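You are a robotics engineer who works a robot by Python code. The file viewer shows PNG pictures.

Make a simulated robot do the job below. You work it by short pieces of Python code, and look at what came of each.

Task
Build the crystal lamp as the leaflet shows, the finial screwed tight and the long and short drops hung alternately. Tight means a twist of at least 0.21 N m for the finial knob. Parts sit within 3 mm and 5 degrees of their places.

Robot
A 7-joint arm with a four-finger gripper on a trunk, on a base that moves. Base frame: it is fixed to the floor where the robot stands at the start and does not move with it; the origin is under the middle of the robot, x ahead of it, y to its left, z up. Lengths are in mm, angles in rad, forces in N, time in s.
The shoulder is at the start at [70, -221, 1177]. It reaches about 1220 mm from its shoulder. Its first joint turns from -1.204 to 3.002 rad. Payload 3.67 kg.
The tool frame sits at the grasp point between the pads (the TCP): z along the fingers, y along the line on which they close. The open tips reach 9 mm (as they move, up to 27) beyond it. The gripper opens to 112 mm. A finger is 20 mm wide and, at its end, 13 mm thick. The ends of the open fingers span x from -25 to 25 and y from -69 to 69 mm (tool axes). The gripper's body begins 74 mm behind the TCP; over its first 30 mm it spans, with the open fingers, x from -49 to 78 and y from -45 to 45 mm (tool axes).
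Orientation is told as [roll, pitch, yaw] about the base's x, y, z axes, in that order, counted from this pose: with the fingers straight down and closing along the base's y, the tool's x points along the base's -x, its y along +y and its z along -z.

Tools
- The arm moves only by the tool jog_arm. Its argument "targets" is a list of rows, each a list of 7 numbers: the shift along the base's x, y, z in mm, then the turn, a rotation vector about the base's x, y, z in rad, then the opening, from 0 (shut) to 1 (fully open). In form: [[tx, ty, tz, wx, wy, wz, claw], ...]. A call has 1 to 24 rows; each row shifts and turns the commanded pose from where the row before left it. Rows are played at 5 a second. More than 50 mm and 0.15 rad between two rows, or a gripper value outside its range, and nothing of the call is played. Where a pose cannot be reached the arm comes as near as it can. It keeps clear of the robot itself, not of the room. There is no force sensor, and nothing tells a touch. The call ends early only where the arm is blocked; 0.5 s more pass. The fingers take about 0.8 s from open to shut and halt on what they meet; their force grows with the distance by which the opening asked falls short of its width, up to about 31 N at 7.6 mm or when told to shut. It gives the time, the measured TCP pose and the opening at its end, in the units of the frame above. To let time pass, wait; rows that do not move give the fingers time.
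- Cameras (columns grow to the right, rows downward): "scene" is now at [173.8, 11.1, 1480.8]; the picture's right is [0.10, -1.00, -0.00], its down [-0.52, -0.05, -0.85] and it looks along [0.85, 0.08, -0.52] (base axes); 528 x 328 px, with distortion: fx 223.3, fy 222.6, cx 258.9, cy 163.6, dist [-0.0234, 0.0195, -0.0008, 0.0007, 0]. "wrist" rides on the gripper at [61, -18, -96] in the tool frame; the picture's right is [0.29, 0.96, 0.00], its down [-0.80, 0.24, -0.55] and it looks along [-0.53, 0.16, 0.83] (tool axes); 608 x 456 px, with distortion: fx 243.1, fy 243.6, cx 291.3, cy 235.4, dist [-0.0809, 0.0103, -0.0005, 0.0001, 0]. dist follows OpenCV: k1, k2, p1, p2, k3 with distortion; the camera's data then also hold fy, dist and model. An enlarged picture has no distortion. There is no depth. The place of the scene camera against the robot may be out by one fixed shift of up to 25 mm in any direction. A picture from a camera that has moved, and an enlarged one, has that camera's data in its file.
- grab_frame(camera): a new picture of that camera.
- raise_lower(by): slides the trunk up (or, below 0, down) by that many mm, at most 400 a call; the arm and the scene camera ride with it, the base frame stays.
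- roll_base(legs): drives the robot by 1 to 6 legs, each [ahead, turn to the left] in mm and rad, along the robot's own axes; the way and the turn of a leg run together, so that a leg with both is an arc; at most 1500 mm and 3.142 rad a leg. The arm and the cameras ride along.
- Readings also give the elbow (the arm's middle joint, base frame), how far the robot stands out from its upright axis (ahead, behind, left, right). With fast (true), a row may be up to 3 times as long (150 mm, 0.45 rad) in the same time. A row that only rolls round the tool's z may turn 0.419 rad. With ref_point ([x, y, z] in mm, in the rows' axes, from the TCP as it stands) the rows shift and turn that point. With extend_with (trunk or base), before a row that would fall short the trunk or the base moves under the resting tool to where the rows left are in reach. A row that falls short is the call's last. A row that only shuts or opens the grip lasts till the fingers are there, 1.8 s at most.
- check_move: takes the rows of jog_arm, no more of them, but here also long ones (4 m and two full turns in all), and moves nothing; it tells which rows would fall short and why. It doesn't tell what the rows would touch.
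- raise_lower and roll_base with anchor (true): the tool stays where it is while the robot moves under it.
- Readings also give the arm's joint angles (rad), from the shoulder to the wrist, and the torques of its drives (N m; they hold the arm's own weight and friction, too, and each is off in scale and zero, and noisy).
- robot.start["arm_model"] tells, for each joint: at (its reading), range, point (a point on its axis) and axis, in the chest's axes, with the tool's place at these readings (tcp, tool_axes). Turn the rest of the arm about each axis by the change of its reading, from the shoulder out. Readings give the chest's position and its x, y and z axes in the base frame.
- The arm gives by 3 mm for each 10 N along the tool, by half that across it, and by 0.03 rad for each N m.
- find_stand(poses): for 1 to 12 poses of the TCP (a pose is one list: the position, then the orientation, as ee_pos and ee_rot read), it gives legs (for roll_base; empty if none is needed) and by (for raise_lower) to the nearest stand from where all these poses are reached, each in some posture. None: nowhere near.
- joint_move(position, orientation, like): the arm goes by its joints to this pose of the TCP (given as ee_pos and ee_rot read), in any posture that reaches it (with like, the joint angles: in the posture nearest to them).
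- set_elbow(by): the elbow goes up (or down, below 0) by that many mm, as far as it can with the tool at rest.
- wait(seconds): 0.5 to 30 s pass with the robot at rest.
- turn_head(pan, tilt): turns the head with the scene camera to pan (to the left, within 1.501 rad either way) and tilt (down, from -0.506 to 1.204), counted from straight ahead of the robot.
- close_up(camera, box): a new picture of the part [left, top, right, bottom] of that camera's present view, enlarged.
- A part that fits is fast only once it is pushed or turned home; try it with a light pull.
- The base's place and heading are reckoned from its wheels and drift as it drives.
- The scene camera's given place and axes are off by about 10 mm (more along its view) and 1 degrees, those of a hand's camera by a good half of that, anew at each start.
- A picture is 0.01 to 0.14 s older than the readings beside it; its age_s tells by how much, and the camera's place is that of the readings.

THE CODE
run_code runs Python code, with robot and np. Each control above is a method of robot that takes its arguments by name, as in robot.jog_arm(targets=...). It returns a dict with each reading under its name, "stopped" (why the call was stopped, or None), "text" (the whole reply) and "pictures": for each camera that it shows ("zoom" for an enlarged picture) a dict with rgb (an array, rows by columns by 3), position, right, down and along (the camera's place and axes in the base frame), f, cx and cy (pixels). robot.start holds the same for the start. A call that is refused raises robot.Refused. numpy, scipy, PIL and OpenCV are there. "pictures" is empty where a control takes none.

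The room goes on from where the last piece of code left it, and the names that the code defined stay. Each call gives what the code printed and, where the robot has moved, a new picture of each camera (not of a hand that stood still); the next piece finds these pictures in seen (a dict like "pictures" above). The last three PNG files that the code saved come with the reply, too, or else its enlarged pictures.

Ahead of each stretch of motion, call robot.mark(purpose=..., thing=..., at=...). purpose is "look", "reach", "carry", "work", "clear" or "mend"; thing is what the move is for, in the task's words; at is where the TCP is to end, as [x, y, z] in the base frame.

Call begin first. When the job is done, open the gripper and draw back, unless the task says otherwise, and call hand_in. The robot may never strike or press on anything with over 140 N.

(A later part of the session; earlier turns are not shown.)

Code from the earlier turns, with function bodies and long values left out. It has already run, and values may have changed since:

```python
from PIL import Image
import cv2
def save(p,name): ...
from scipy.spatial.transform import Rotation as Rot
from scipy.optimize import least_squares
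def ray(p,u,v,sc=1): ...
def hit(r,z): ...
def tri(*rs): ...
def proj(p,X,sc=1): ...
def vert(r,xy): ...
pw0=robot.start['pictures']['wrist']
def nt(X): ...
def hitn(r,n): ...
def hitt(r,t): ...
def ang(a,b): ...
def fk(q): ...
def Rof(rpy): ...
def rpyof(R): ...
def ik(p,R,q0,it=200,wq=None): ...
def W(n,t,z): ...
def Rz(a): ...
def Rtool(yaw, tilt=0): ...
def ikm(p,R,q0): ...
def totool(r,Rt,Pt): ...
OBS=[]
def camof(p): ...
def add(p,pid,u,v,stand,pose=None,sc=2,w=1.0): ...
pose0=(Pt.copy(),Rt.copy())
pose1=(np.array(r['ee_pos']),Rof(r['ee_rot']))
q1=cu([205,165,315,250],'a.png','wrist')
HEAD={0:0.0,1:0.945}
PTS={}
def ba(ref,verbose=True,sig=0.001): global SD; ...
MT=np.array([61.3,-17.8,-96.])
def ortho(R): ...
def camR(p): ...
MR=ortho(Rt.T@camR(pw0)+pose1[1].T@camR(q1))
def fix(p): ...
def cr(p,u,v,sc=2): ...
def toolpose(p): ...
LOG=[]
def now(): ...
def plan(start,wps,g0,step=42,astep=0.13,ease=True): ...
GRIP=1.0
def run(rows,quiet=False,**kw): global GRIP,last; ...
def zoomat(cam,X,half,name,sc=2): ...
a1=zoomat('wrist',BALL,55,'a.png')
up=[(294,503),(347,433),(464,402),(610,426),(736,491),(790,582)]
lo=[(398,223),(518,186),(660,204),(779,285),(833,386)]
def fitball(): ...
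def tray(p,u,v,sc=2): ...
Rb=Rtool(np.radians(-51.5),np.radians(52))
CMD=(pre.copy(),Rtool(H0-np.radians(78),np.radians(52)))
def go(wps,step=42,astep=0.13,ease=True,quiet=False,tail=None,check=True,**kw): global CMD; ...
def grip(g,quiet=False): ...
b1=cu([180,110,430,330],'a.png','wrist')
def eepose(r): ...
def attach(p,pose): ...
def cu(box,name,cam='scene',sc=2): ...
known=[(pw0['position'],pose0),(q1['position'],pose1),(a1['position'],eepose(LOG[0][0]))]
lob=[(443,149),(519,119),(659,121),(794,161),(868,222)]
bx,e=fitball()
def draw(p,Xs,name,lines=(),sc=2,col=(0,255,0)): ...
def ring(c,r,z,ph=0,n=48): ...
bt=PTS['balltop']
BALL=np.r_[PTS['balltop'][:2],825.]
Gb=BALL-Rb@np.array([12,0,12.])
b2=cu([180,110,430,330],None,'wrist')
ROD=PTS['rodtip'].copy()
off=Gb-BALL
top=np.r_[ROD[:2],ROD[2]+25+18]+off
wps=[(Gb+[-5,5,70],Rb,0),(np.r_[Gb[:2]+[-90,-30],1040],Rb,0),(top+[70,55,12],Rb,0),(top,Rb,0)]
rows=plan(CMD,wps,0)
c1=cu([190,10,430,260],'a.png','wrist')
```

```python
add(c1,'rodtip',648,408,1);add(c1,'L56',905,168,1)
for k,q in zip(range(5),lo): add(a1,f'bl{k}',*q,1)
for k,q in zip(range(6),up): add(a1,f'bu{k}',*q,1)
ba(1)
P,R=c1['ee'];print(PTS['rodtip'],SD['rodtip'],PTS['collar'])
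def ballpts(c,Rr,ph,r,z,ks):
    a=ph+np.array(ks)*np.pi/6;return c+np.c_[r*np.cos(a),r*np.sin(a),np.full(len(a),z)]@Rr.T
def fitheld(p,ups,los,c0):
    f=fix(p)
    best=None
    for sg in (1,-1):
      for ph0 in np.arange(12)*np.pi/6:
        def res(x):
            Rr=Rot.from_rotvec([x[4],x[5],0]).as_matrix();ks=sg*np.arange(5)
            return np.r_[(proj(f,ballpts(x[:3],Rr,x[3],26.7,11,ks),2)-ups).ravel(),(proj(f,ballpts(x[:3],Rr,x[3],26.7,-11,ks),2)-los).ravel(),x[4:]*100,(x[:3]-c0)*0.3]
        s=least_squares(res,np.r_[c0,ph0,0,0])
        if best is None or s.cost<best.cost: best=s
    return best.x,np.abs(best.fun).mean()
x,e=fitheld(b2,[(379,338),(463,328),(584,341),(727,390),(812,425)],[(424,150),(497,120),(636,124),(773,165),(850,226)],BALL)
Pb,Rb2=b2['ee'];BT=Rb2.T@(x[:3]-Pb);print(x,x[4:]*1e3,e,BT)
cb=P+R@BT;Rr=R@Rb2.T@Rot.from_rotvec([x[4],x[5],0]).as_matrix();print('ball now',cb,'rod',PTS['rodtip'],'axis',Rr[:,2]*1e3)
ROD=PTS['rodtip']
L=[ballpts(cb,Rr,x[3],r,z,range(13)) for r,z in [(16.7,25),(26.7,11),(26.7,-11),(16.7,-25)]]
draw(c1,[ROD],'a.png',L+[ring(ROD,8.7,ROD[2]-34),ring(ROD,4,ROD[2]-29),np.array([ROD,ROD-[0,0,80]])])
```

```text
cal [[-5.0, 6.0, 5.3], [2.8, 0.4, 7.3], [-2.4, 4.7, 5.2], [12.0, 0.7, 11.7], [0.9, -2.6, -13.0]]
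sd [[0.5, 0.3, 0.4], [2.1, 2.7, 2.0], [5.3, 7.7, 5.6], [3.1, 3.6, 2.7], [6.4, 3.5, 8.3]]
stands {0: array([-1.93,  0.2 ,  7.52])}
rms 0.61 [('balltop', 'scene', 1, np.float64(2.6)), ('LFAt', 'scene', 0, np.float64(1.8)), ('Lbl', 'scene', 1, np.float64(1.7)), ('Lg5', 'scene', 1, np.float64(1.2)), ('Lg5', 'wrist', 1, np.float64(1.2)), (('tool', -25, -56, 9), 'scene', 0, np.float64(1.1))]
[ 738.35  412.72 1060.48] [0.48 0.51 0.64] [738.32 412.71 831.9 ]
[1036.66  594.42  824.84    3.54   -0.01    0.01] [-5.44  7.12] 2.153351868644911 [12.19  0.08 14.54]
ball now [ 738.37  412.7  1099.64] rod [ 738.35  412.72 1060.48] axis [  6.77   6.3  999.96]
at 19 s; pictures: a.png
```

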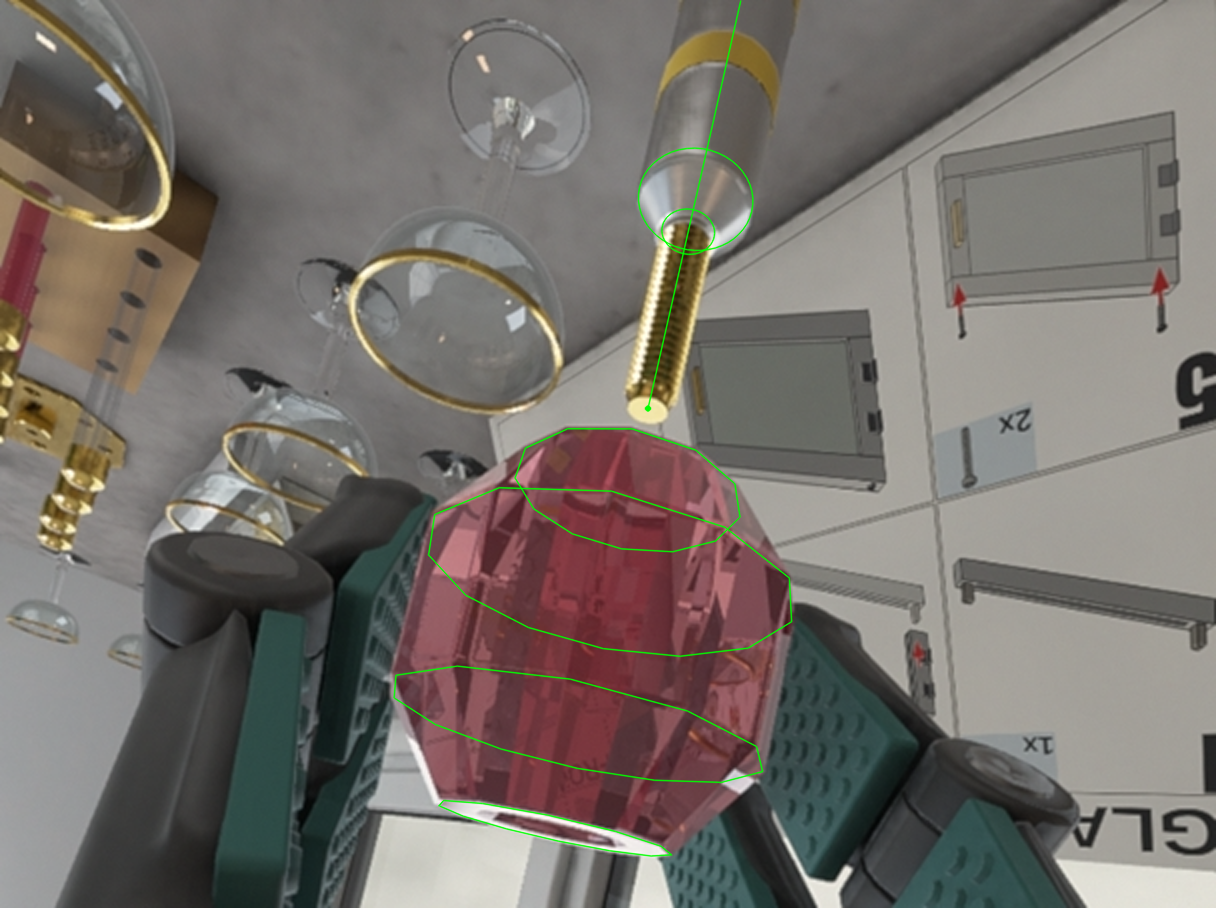

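```python
P0=CMD[0].copy()
go([(P0+[0,0,-75],None,0)],step=15)
d=np.array(last['ee_pos'])-CMD[0]
c3=cu([190,10,430,260],'a.png','wrist')
if np.abs(d).max()<3.2:
    go([(P0+[0,0,-228],None,0)],step=25)
    c4=cu([190,10,430,260],'b.png','wrist')
    c5=zoomat('scene',[738,412,900],45,'c.png')
```

```text
t 20.8 cam-tcp [ 735.14  415.58 1047.22] rpy [-0.009, -0.907, -0.893] ee [735.4, 415.2, 1046.9] [-0.005, -0.908, -0.894] w 51.9 
 q [2.416, -0.272, -0.08, 2.175, -0.852, -0.815, 2.693] tq [34.32, 3.83, -2.47, -3.28, -0.32, -1.16, -0.27] elbow [457.2, 478.3, 1626.1]
 off cam [-2.   1.2  2.1] ee [-1.7  0.8  1.7] rot mrad [-2.9  4.9 -1.6] rows 7
t 22.8 cam-tcp [734.09 413.51 893.4 ] rpy [-0.007, -0.907, -0.896] ee [736.2, 414.2, 893.7] [-0.005, -0.908, -0.894] w 51.9 
 q [2.093, -0.333, -0.148, 2.066, -0.899, -0.67, 2.889] tq [38.97, 3.79, -4.08, 0.51, 0.28, -1.66, -0.31] elbow [479.7, 566.1, 1489.4]
 off cam [-3.  -0.9  1.3] ee [-0.9 -0.2  1.5] rot mrad [-2.6  3.5 -2.4] rows 8
at 23 s; pictures: scene, wrist, a.png, b.png, c.png
```

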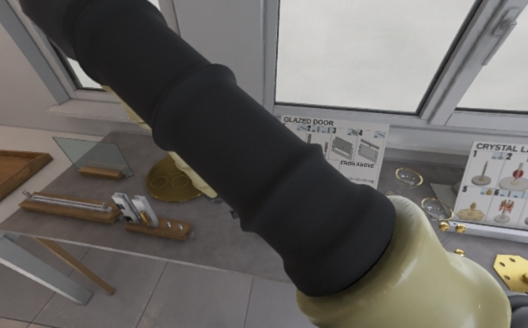

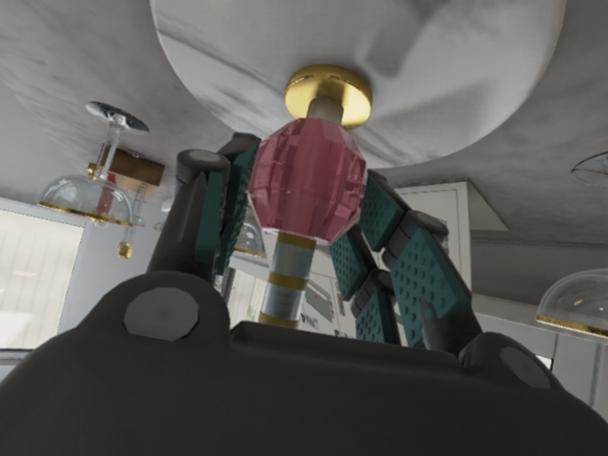

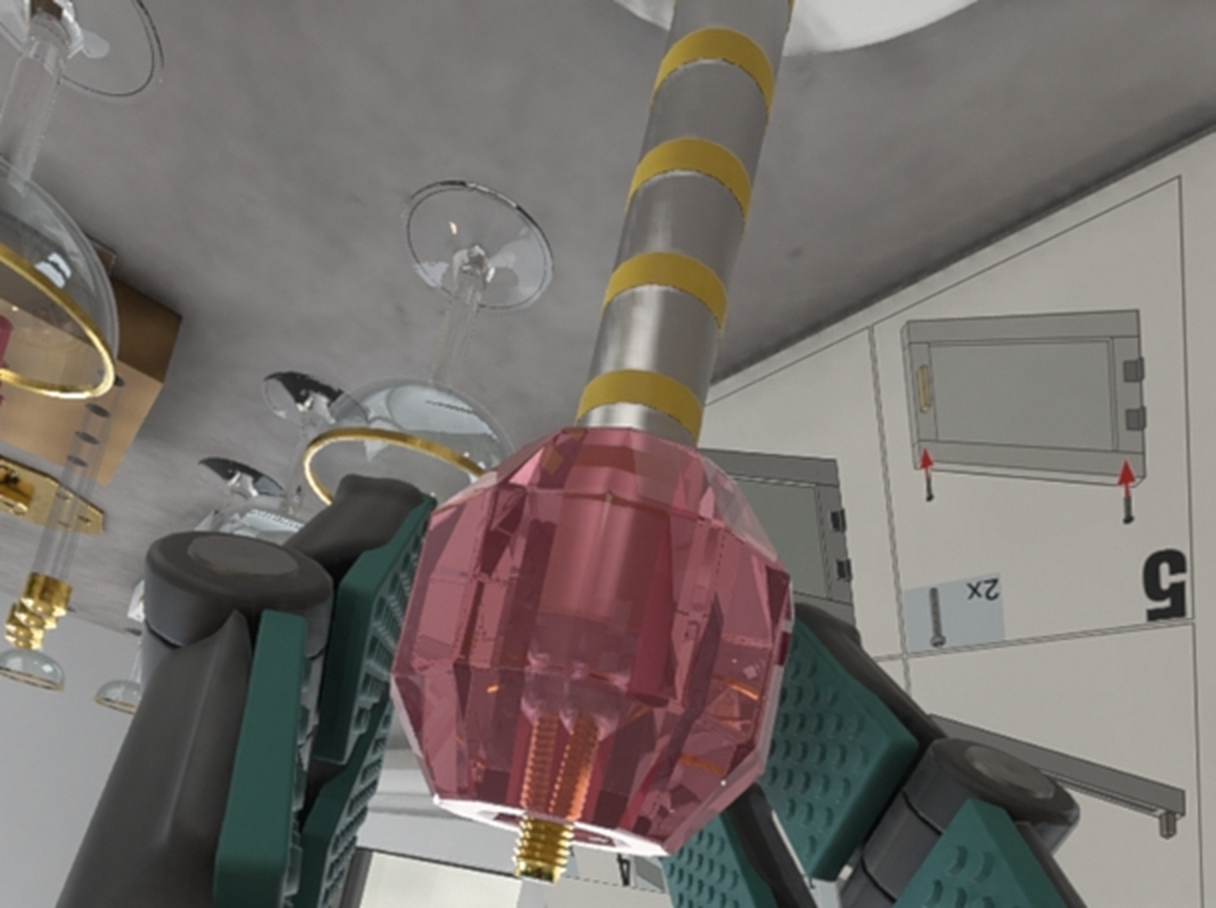

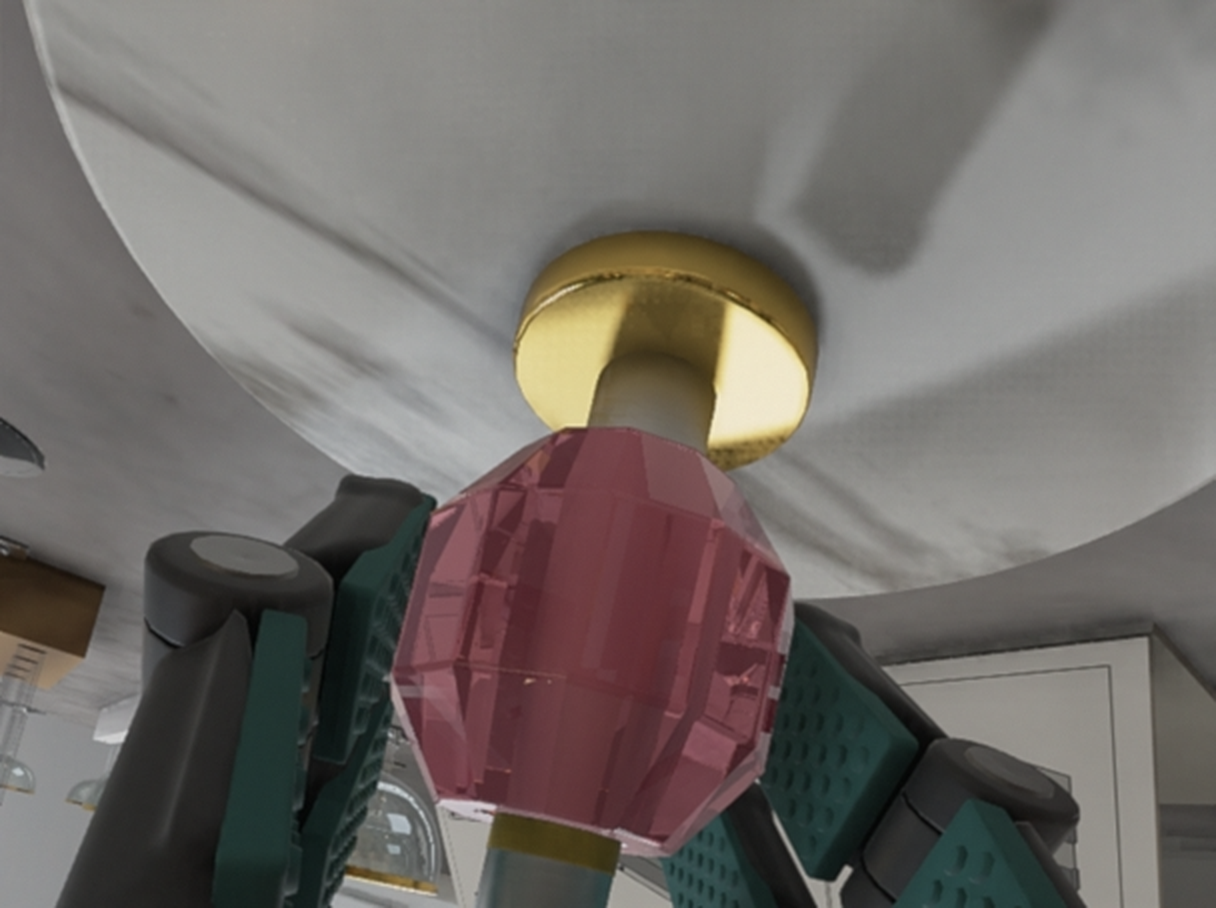

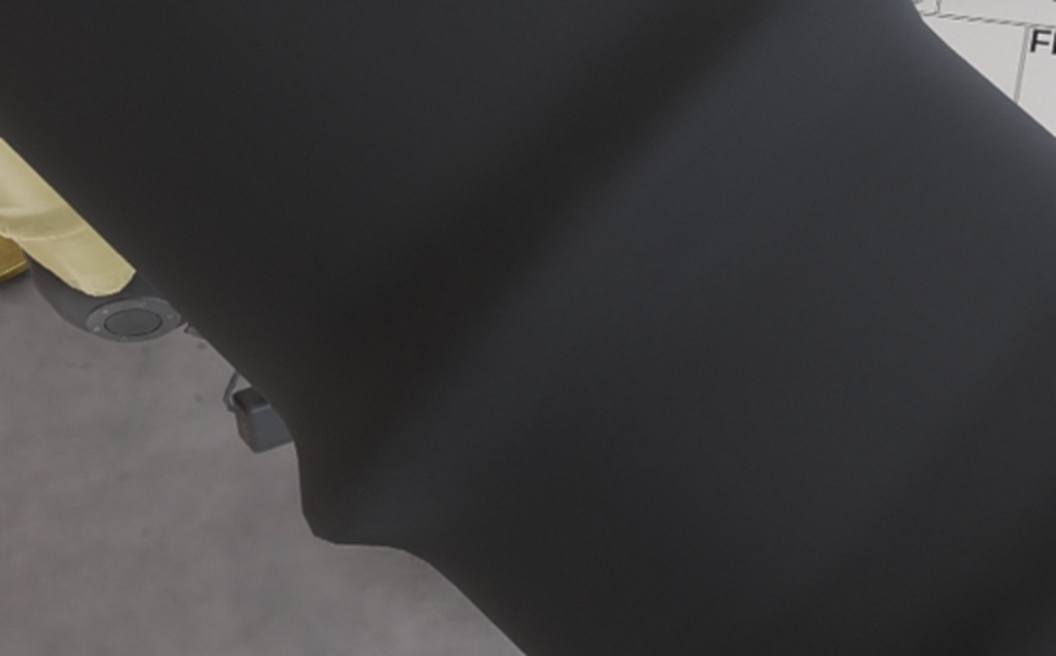

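```python
def fitring(p,pts,c=None,z=None,r=None,x0=None):
    rs=[cr(p,*q) for q in pts]
    def un(x): return (x[:2] if c is None else np.array(c[:2])),(x[2] if z is None else z),(x[3] if r is None else r)
    def res(x):
        cc,zz,rr=un(x);return np.r_[[np.linalg.norm(hit(q,zz)[:2]-cc)-rr for q in rs],(x-x0)*1e-4]
    x0=np.array(x0,float);s=least_squares(res,x0);cc,zz,rr=un(s.x);return np.r_[cc,zz,rr],np.abs(s.fun[:len(pts)]).mean()
col=[(515,350),(545,300),(600,277),(660,274),(730,294),(790,343),(811,395),(790,440),(730,468),(530,405)]
f,e=fitring(c4,col,c=ROD,x0=[738,412,830,20]);print(f,e)
print('marble',fitring(c4,[(28,0),(70,130),(150,280),(260,410),(340,475),(830,598),(1000,577),(1130,530),(1210,483)],c=ROD,x0=[738,412,822,85]))
P,R=c4['ee'];cb=P+R@BT;print(cb,'gap',cb[2]-25-f[2])
```

```text
[738.35 412.72 833.93  21.44] 0.21729203264719352
marble (array([738.35, 412.72, 829.67,  81.88]), np.float64(0.894902173297254))
[738.67 411.11 875.14] gap 16.217522515180917
at 23 s; pictures: none, as the robot has not moved
```

```python
go([(CMD[0]+[0,0,-16.5],None,0)],step=10)
robot.mark(purpose='clear',thing='red crystal ball',at=[700,460,1165])
grip(0.66)
c6=cu([190,10,430,260],'a.png','wrist')
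Pc=CMD[0].copy()
wps=[(Pc-Rb[:,2]*85,Rb,0.7),(np.array([660,495,1045.]),Rtool(-0.35,np.radians(33)),0.7),(np.array([690,455,1170.]),Rtool(0.72),0.65)]
rows=plan(CMD,wps,GRIP);print(len(rows),robot.check_move(targets=rows)['text'])
```

```text
t 24.3 cam-tcp [736.2  413.44 878.73] rpy [-0.008, -0.906, -0.896] ee [736.8, 415.0, 876.8] [-0.007, -0.907, -0.895] w 51.9 
 q [2.054, -0.335, -0.157, 2.047, -0.904, -0.66, 2.906] tq [39.46, 2.8, -3.7, 0.44, 0.15, -1.48, -0.21] elbow [482.9, 569.2, 1474.3]
 off cam [-0.9 -0.9  3.1] ee [-0.3  0.6  1.1] rot mrad [-1.9  5.  -3.4] rows 3
t 24.9 cam-tcp [736.5  413.44 878.63] rpy [-0.008, -0.906, -0.896] ee [737.1, 415.0, 876.7] [-0.007, -0.907, -0.895] w 73.8 
 q [2.054, -0.335, -0.159, 2.046, -0.904, -0.66, 2.904] tq [38.4, 3.05, -3.07, 1.95, 0.15, -1.28, -0.33] elbow [486.8, 572.5, 1472.8]
18 every row is in reach
at 25 s; pictures: scene, wrist, a.png
```

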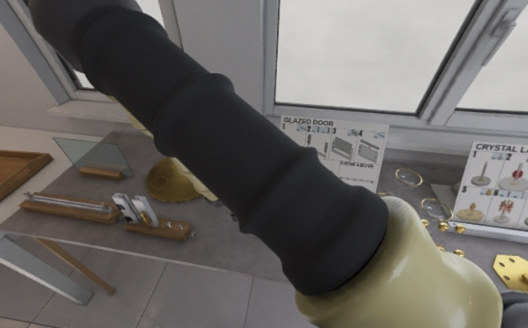

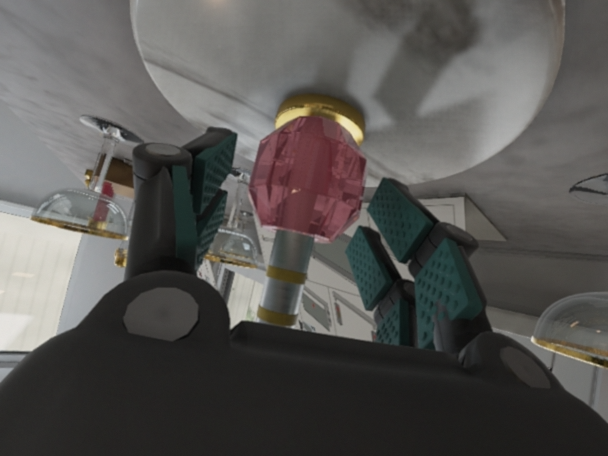

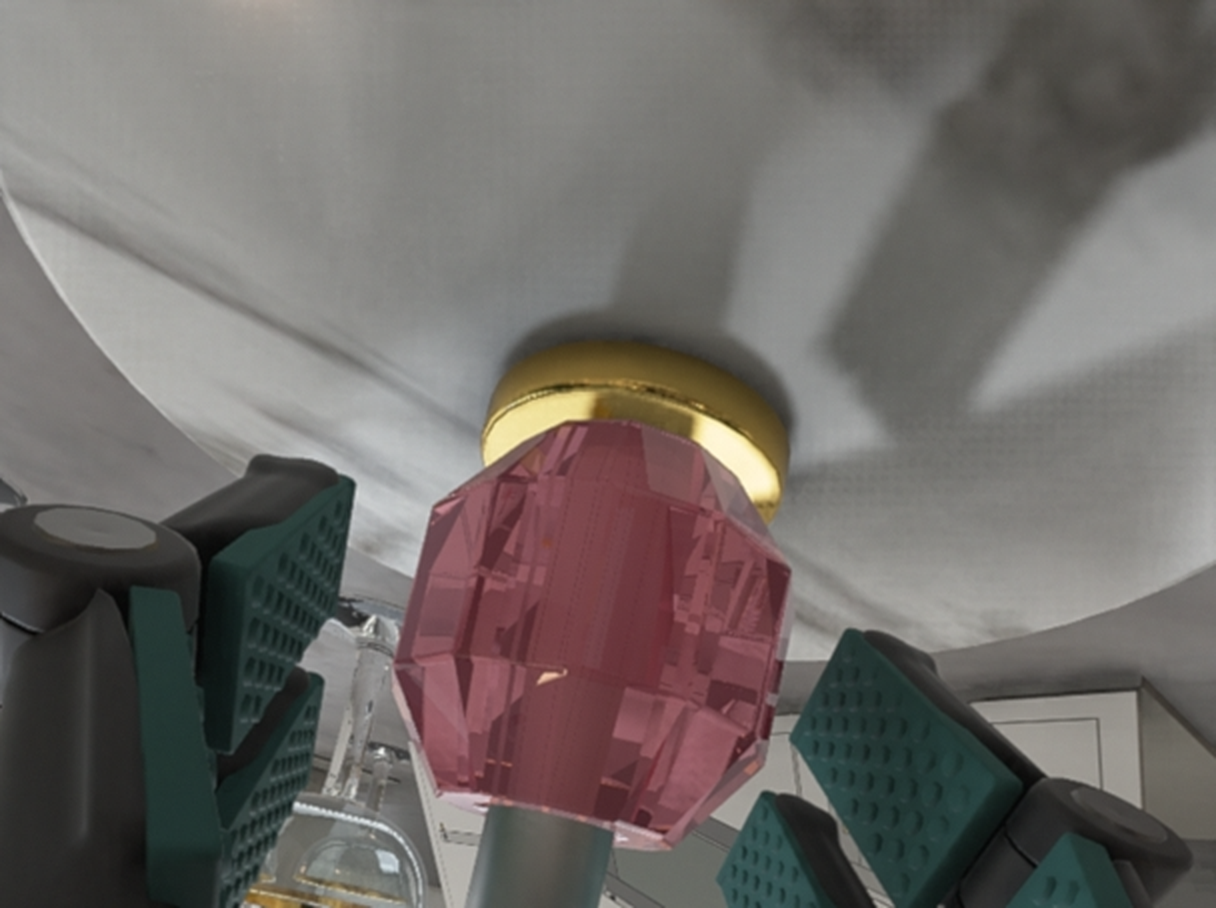

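```python
go(wps)
d1=zoomat('wrist',ROD,75,'a.png')
robot.mark(purpose='reach',thing='white sleeve',at=[830,-568,950])
last=robot.roll_base(legs=[[-170,-0.5]]);print(last['text'])
last=robot.turn_head(pan=-0.25,tilt=0.7);print(last['text'])
```

```text
t 29.0 cam-tcp [ 690.33  454.   1171.5 ] rpy [-0.001, -0.0, 0.727] ee [689.0, 455.4, 1172.0] [0.003, -0.001, 0.726] w 72.4 
 q [2.808, 0.721, 0.297, 2.255, -0.977, -0.988, 0.997] tq [22.02, -20.44, 13.58, -6.42, 0.23, -0.03, -0.48] elbow [719.9, 43.1, 1638.3]
 off cam [ 0.3 -1.   1.5] ee [-1.   0.4  2. ] rot mrad [-0.6 -0.9  7.5] rows 18
t: 31.4
ee_pos: [629.9, 49.8, 1170.4]
ee_rot: [0.001, 0.0, 0.216]
width: 72.4
joint angles: [2.808, 0.717, 0.295, 2.253, -0.976, -0.986, 0.998]
joint torques: [22.98, -20.29, 13.35, -6.47, 0.28, -0.17, -0.48]
elbow: [457.5, -325.2, 1640.8]
trunk travel left (down, up): [-723.0, 117.0]
robot x, y, heading: [4.3, 78.1, 0.432]
stands out: [618.0, 280.0, 300.0, 652.0]
chest position: [10.6, 80.7, 1275.0]
chest axes: [[0.9063, 0.4225, -0.0007], [-0.4225, 0.9063, 0.0003], [0.0008, 0.0, 1.0]]
head pan, tilt: [-0.55, 0.752]
t: 32.6
ee_pos: [629.5, 49.4, 1170.8]
ee_rot: [0.001, 0.0, 0.216]
width: 72.4
joint angles: [2.808, 0.717, 0.295, 2.253, -0.974, -0.986, 0.998]
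joint torques: [22.09, -20.5, 13.55, -7.32, 0.33, -0.07, -0.18]
elbow: [457.5, -325.2, 1640.8]
trunk travel left (down, up): [-723.0, 117.0]
robot x, y, heading: [4.5, 78.1, 0.432]
stands out: [617.0, 280.0, 300.0, 652.0]
chest position: [10.2, 80.2, 1275.0]
chest axes: [[0.9063, 0.4225, -0.0001], [-0.4225, 0.9063, 0.0005], [0.0003, -0.0004, 1.0]]
head pan, tilt: [-0.25, 0.7]
at 33 s; pictures: scene, wrist, a.png
```

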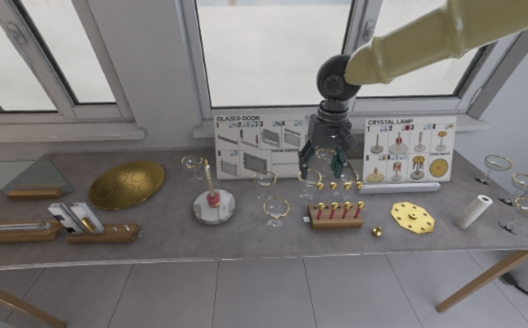

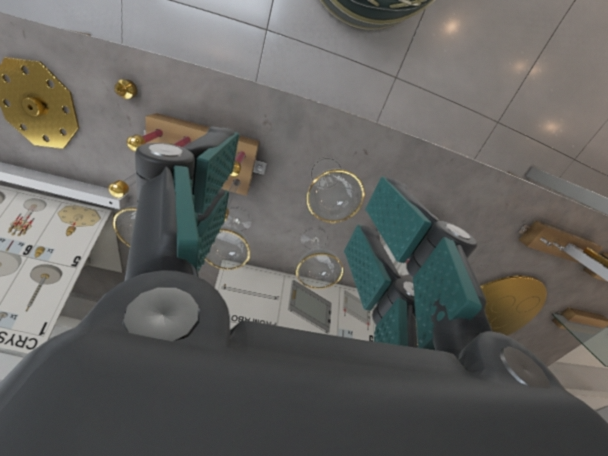

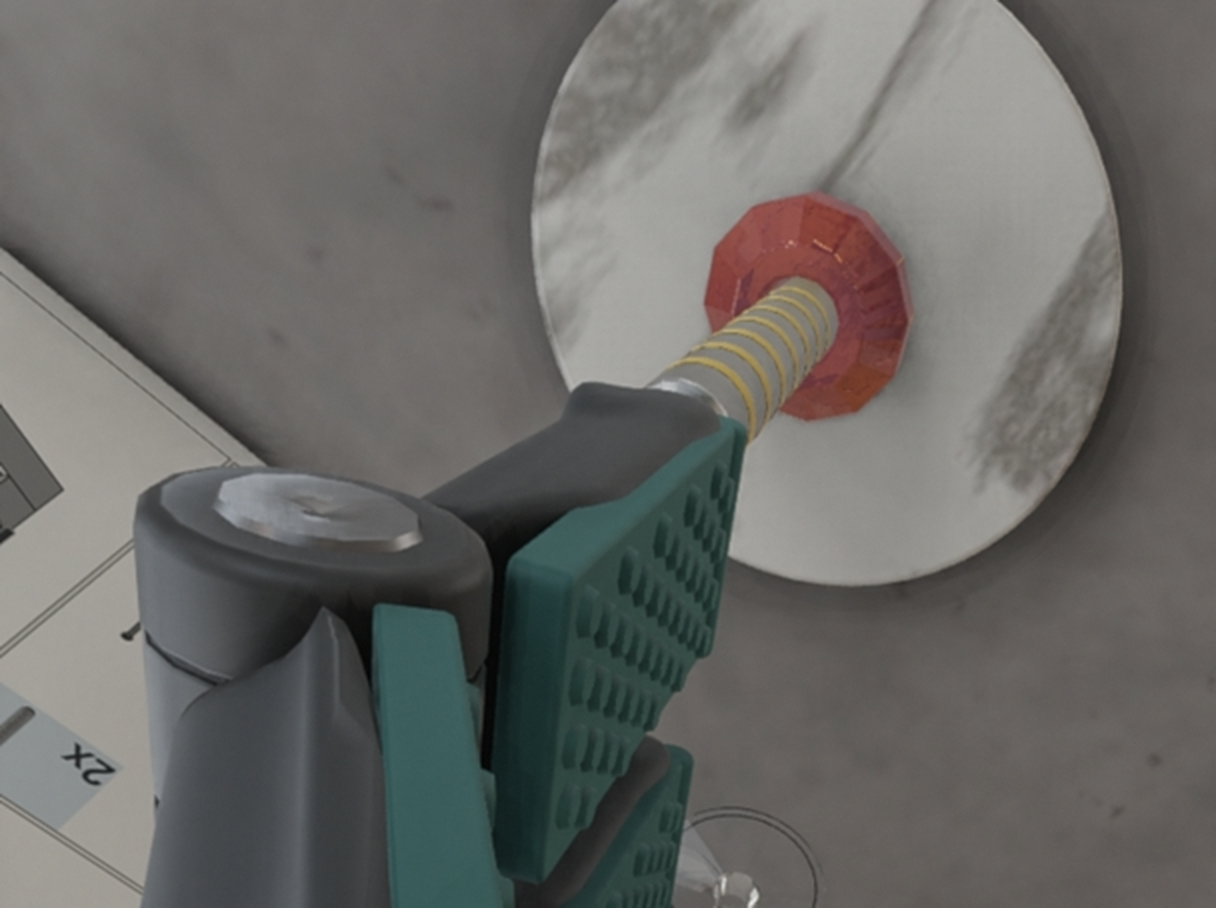

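```python
CUR=2;HEAD[2]=0.432;pose2=eepose(last);CMD=(pose2[0].copy(),Rtool(0.216))
e1=cu([380,185,500,245],'a.png');e2=cu([295,172,390,242],'b.png');e3=cu([170,150,260,232],'c.png')
```

```text
at 33 s; pictures: a.png, b.png, c.png
```

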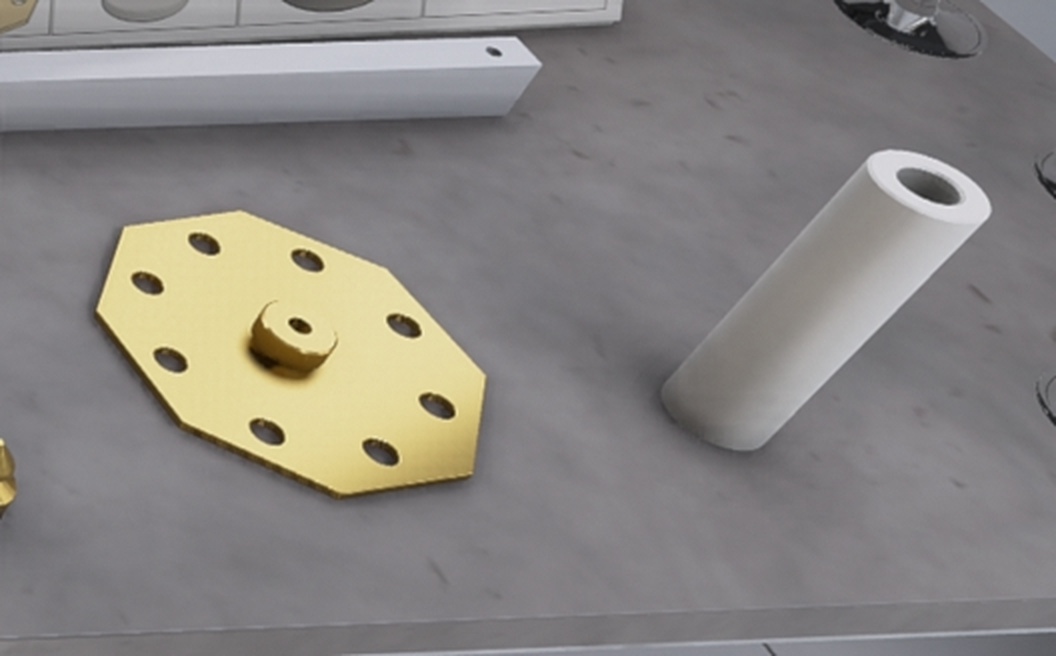

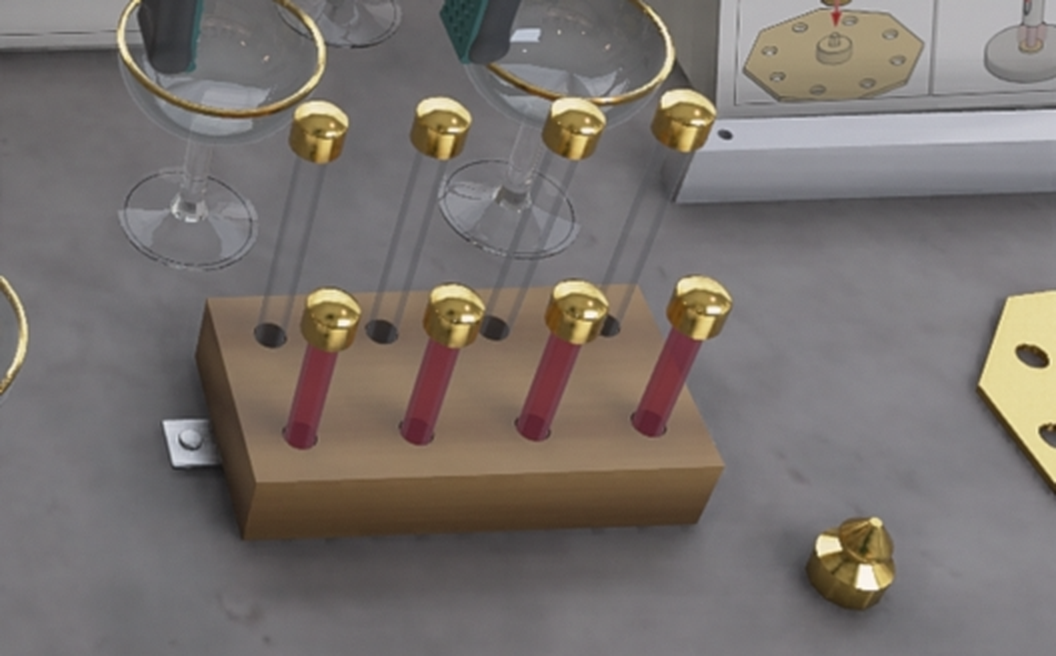

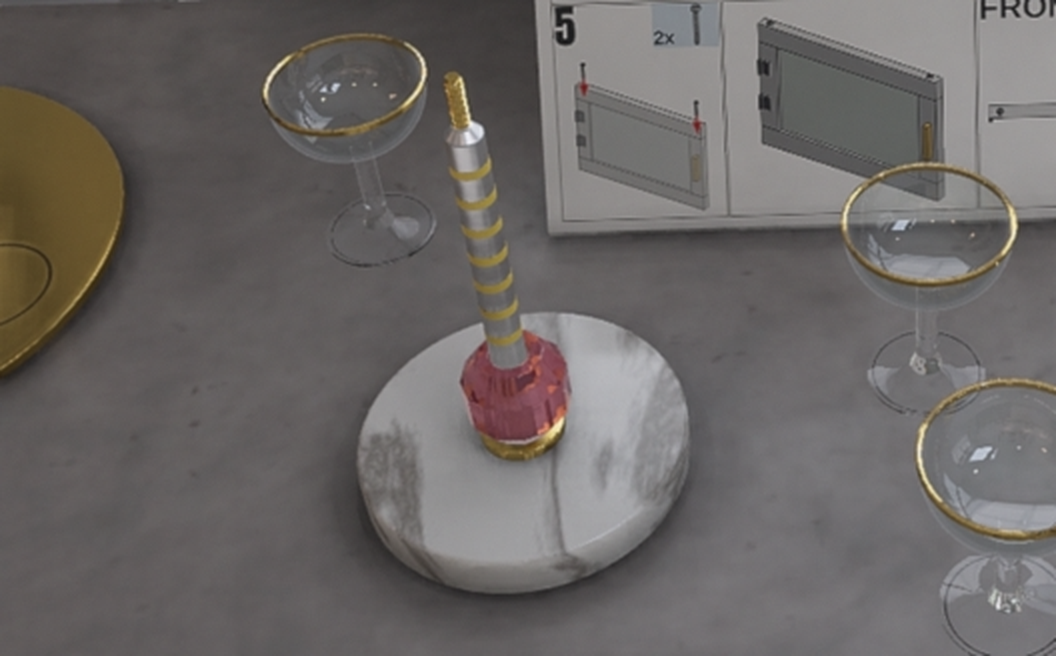

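```python
e4=cu([0,50,170,165],'a.png','wrist');e5=cu([205,240,385,345],'b.png','wrist');e6=cu([205,108,355,190],'c.png')
```

```text
at 33 s; pictures: a.png, b.png, c.png
```

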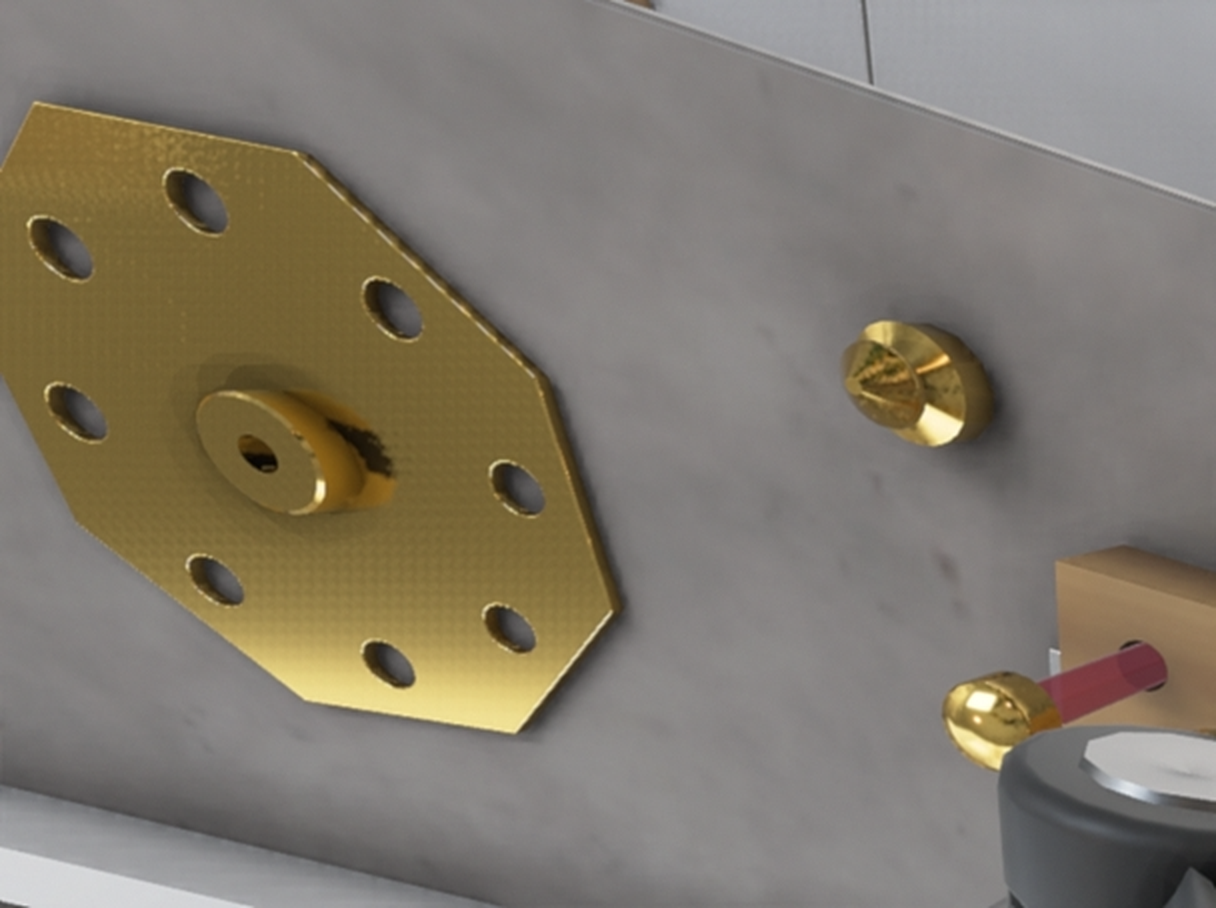

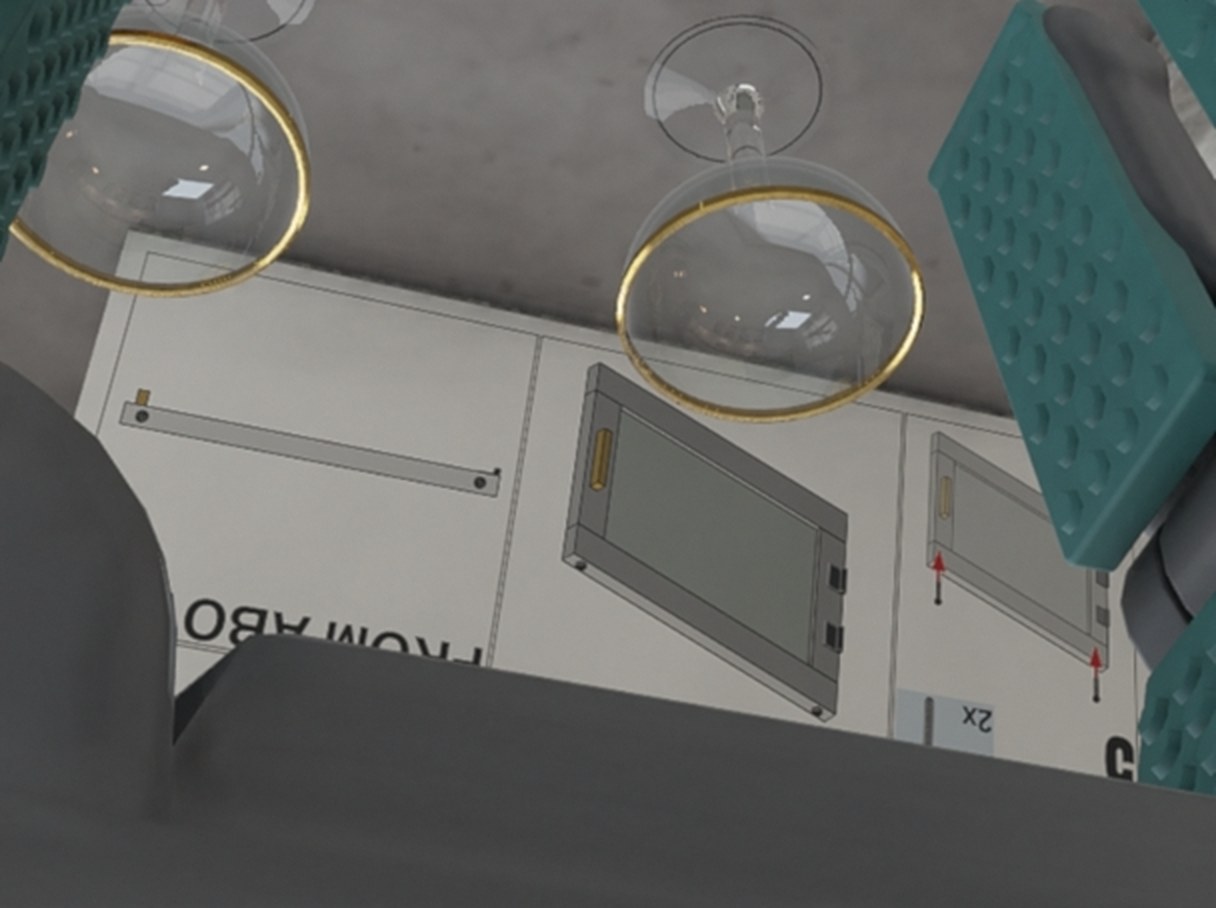

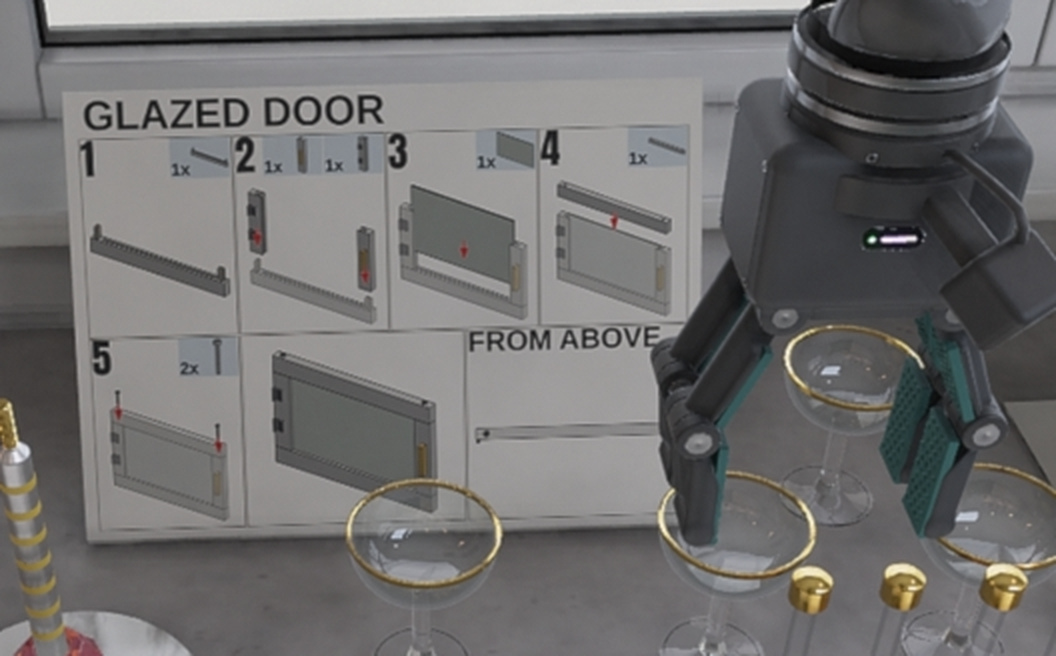

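```python
def addnear(p,pts,ids,stand,w=1):
    uv=proj(fix(p),np.array([PTS[k] for k in ids]),2);pts=np.array(pts,float)
    sh=uv.mean(0)-pts.mean(0) if len(pts)==len(ids) else 0
    for q in pts:
        i=np.argmin(np.linalg.norm(uv-q-sh,axis=1));add(p,ids[i],*q,stand,w=w)
PH=[f'ph{i}' for i in range(8)]
addnear(e1,[(147,283),(203,243),(307,260),(404,325),(437,405),(380,451),(267,431),(170,359)],PH,2)
addnear(e4,[(196,201),(393,308),(517,488),(509,628),(388,663),(215,579),(75,411),(60,248)],PH,2)
add(e1,'boss',299,325,2);add(e4,'boss',258,453,2);add(e4,'fintip',853,382,2);add(e2,'fintip',876,521,2)
add(e2,'rackFRt',724,464,2);add(e2,'rackFRb',697,523,2);add(e4,'rackFRt',1056,563,2);add(e4,'rackFRb',1125,546,2)
add(e3,'rodtip',452,76,2);add(e3,'Lbl',548,234,2);add(e3,'L56',727,214,2);add(e5,'L56',904,414,2);add(e5,'LFAb',539,337,2)
for k,q in [('L23m',(390,331)),('L23t',(385,133)),('LFAt',(465,329)),('Lar3',(464,260)),('Lg5',(90,338)),('LFAb',(468,523))]: add(e6,k,*q,2)
add(e1,'sltop',928,186,2)
ba(2)
for k in ['rodtip','boss','ph0','fintip','rackFRt','rackFRb']: print(k,PTS[k],SD[k])
f,e=fitring(e1,[(662,398),(675,422),(705,440),(745,450),(762,444)],z=800,x0=[830,-568,800,20]);print(f,e)
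sl=vert(cr(e1,928,186),f[:2]);print(sl)
print(fitring(e1,[(866,163),(892,150),(945,164),(985,197),(990,212),(965,223),(920,214),(880,187)],z=sl[2],x0=[830,-568,950,20]))
```

```text
cal [[-5.1, 6.1, 5.2], [2.9, 0.6, 7.2], [-3.6, 4.6, 5.3], [12.8, 2.1, 11.0], [0.9, -2.6, -14.3]]
sd [[0.4, 0.3, 0.4], [1.7, 2.0, 1.6], [3.9, 6.6, 4.9], [2.3, 2.8, 1.6], [3.3, 3.1, 7.3]]
stands {0: array([-3.1 ,  0.02, -1.05]), 1: array([ 1.01, -2.17, -5.09])}
rms 0.62 [('balltop', 'scene', 1, np.float64(2.7)), ('LFAb', 'scene', 2, np.float64(2.1)), ('Lbl', 'scene', 1, np.float64(2.0)), ('L56', 'scene', 2, np.float64(1.7)), ('Lar3', 'scene', 0, np.float64(1.4)), ('LFAt', 'scene', 0, np.float64(1.3))]
rodtip [ 735.26  418.54 1060.43] [1.38 1.46 0.62]
boss [ 825.65 -378.78  815.67] [1.38 1.77 1.8 ]
ph0 [ 850.54 -326.52  803.56] [1.24 1.63 1.55]
fintip [ 720.06 -221.04  839.19] [0.89 1.3  1.61]
rackFRt [ 738.34 -167.38  838.66] [0.88 1.18 1.64]
rackFRb [ 737.62 -167.28  799.88] [0.9  1.22 1.79]
[ 818.91 -549.55  800.     18.53] 0.4061874147464117
[ 818.82 -549.65  948.48]
(array([ 818.77, -549.36,  948.48,   19.  ]), np.float64(0.2960236453170908))
at 33 s; pictures: none, as the robot has not moved
```

```python
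SL=np.array([818.8,-549.4,948.5])
robot.mark(purpose='reach',thing='white sleeve',at=[818.8,-549.4,939.5])
go([(np.array([770,-400,1110.]),Rtool(0.05),0.6),(SL+[0,0,55],Rtool(0.0),0.55)],step=46)
f1=zoomat('wrist',SL-[0,0,40],75,'a.png')
f2=cu([380,20,600,200],'b.png','wrist')
f3=zoomat('scene',SL,40,'c.png')
```

```text
t 38.2 cam-tcp [ 815.07 -549.11 1001.73] rpy [-0.006, -0.004, -0.001] ee [815.4, -548.4, 999.7] [-0.004, -0.001, -0.001] w 61.2 
 q [2.492, 1.871, 0.881, 1.588, -1.852, -1.768, 0.211] tq [10.02, -41.56, 19.83, 7.06, 0.31, 0.13, -0.37] elbow [327.2, -573.9, 1157.5]
 off cam [-3.7  0.3 -1.8] ee [-3.4  1.  -3.8] rot mrad [-5.9 -3.8 -0.7] rows 16
at 38 s; pictures: scene, wrist, a.png, b.png, c.png
```

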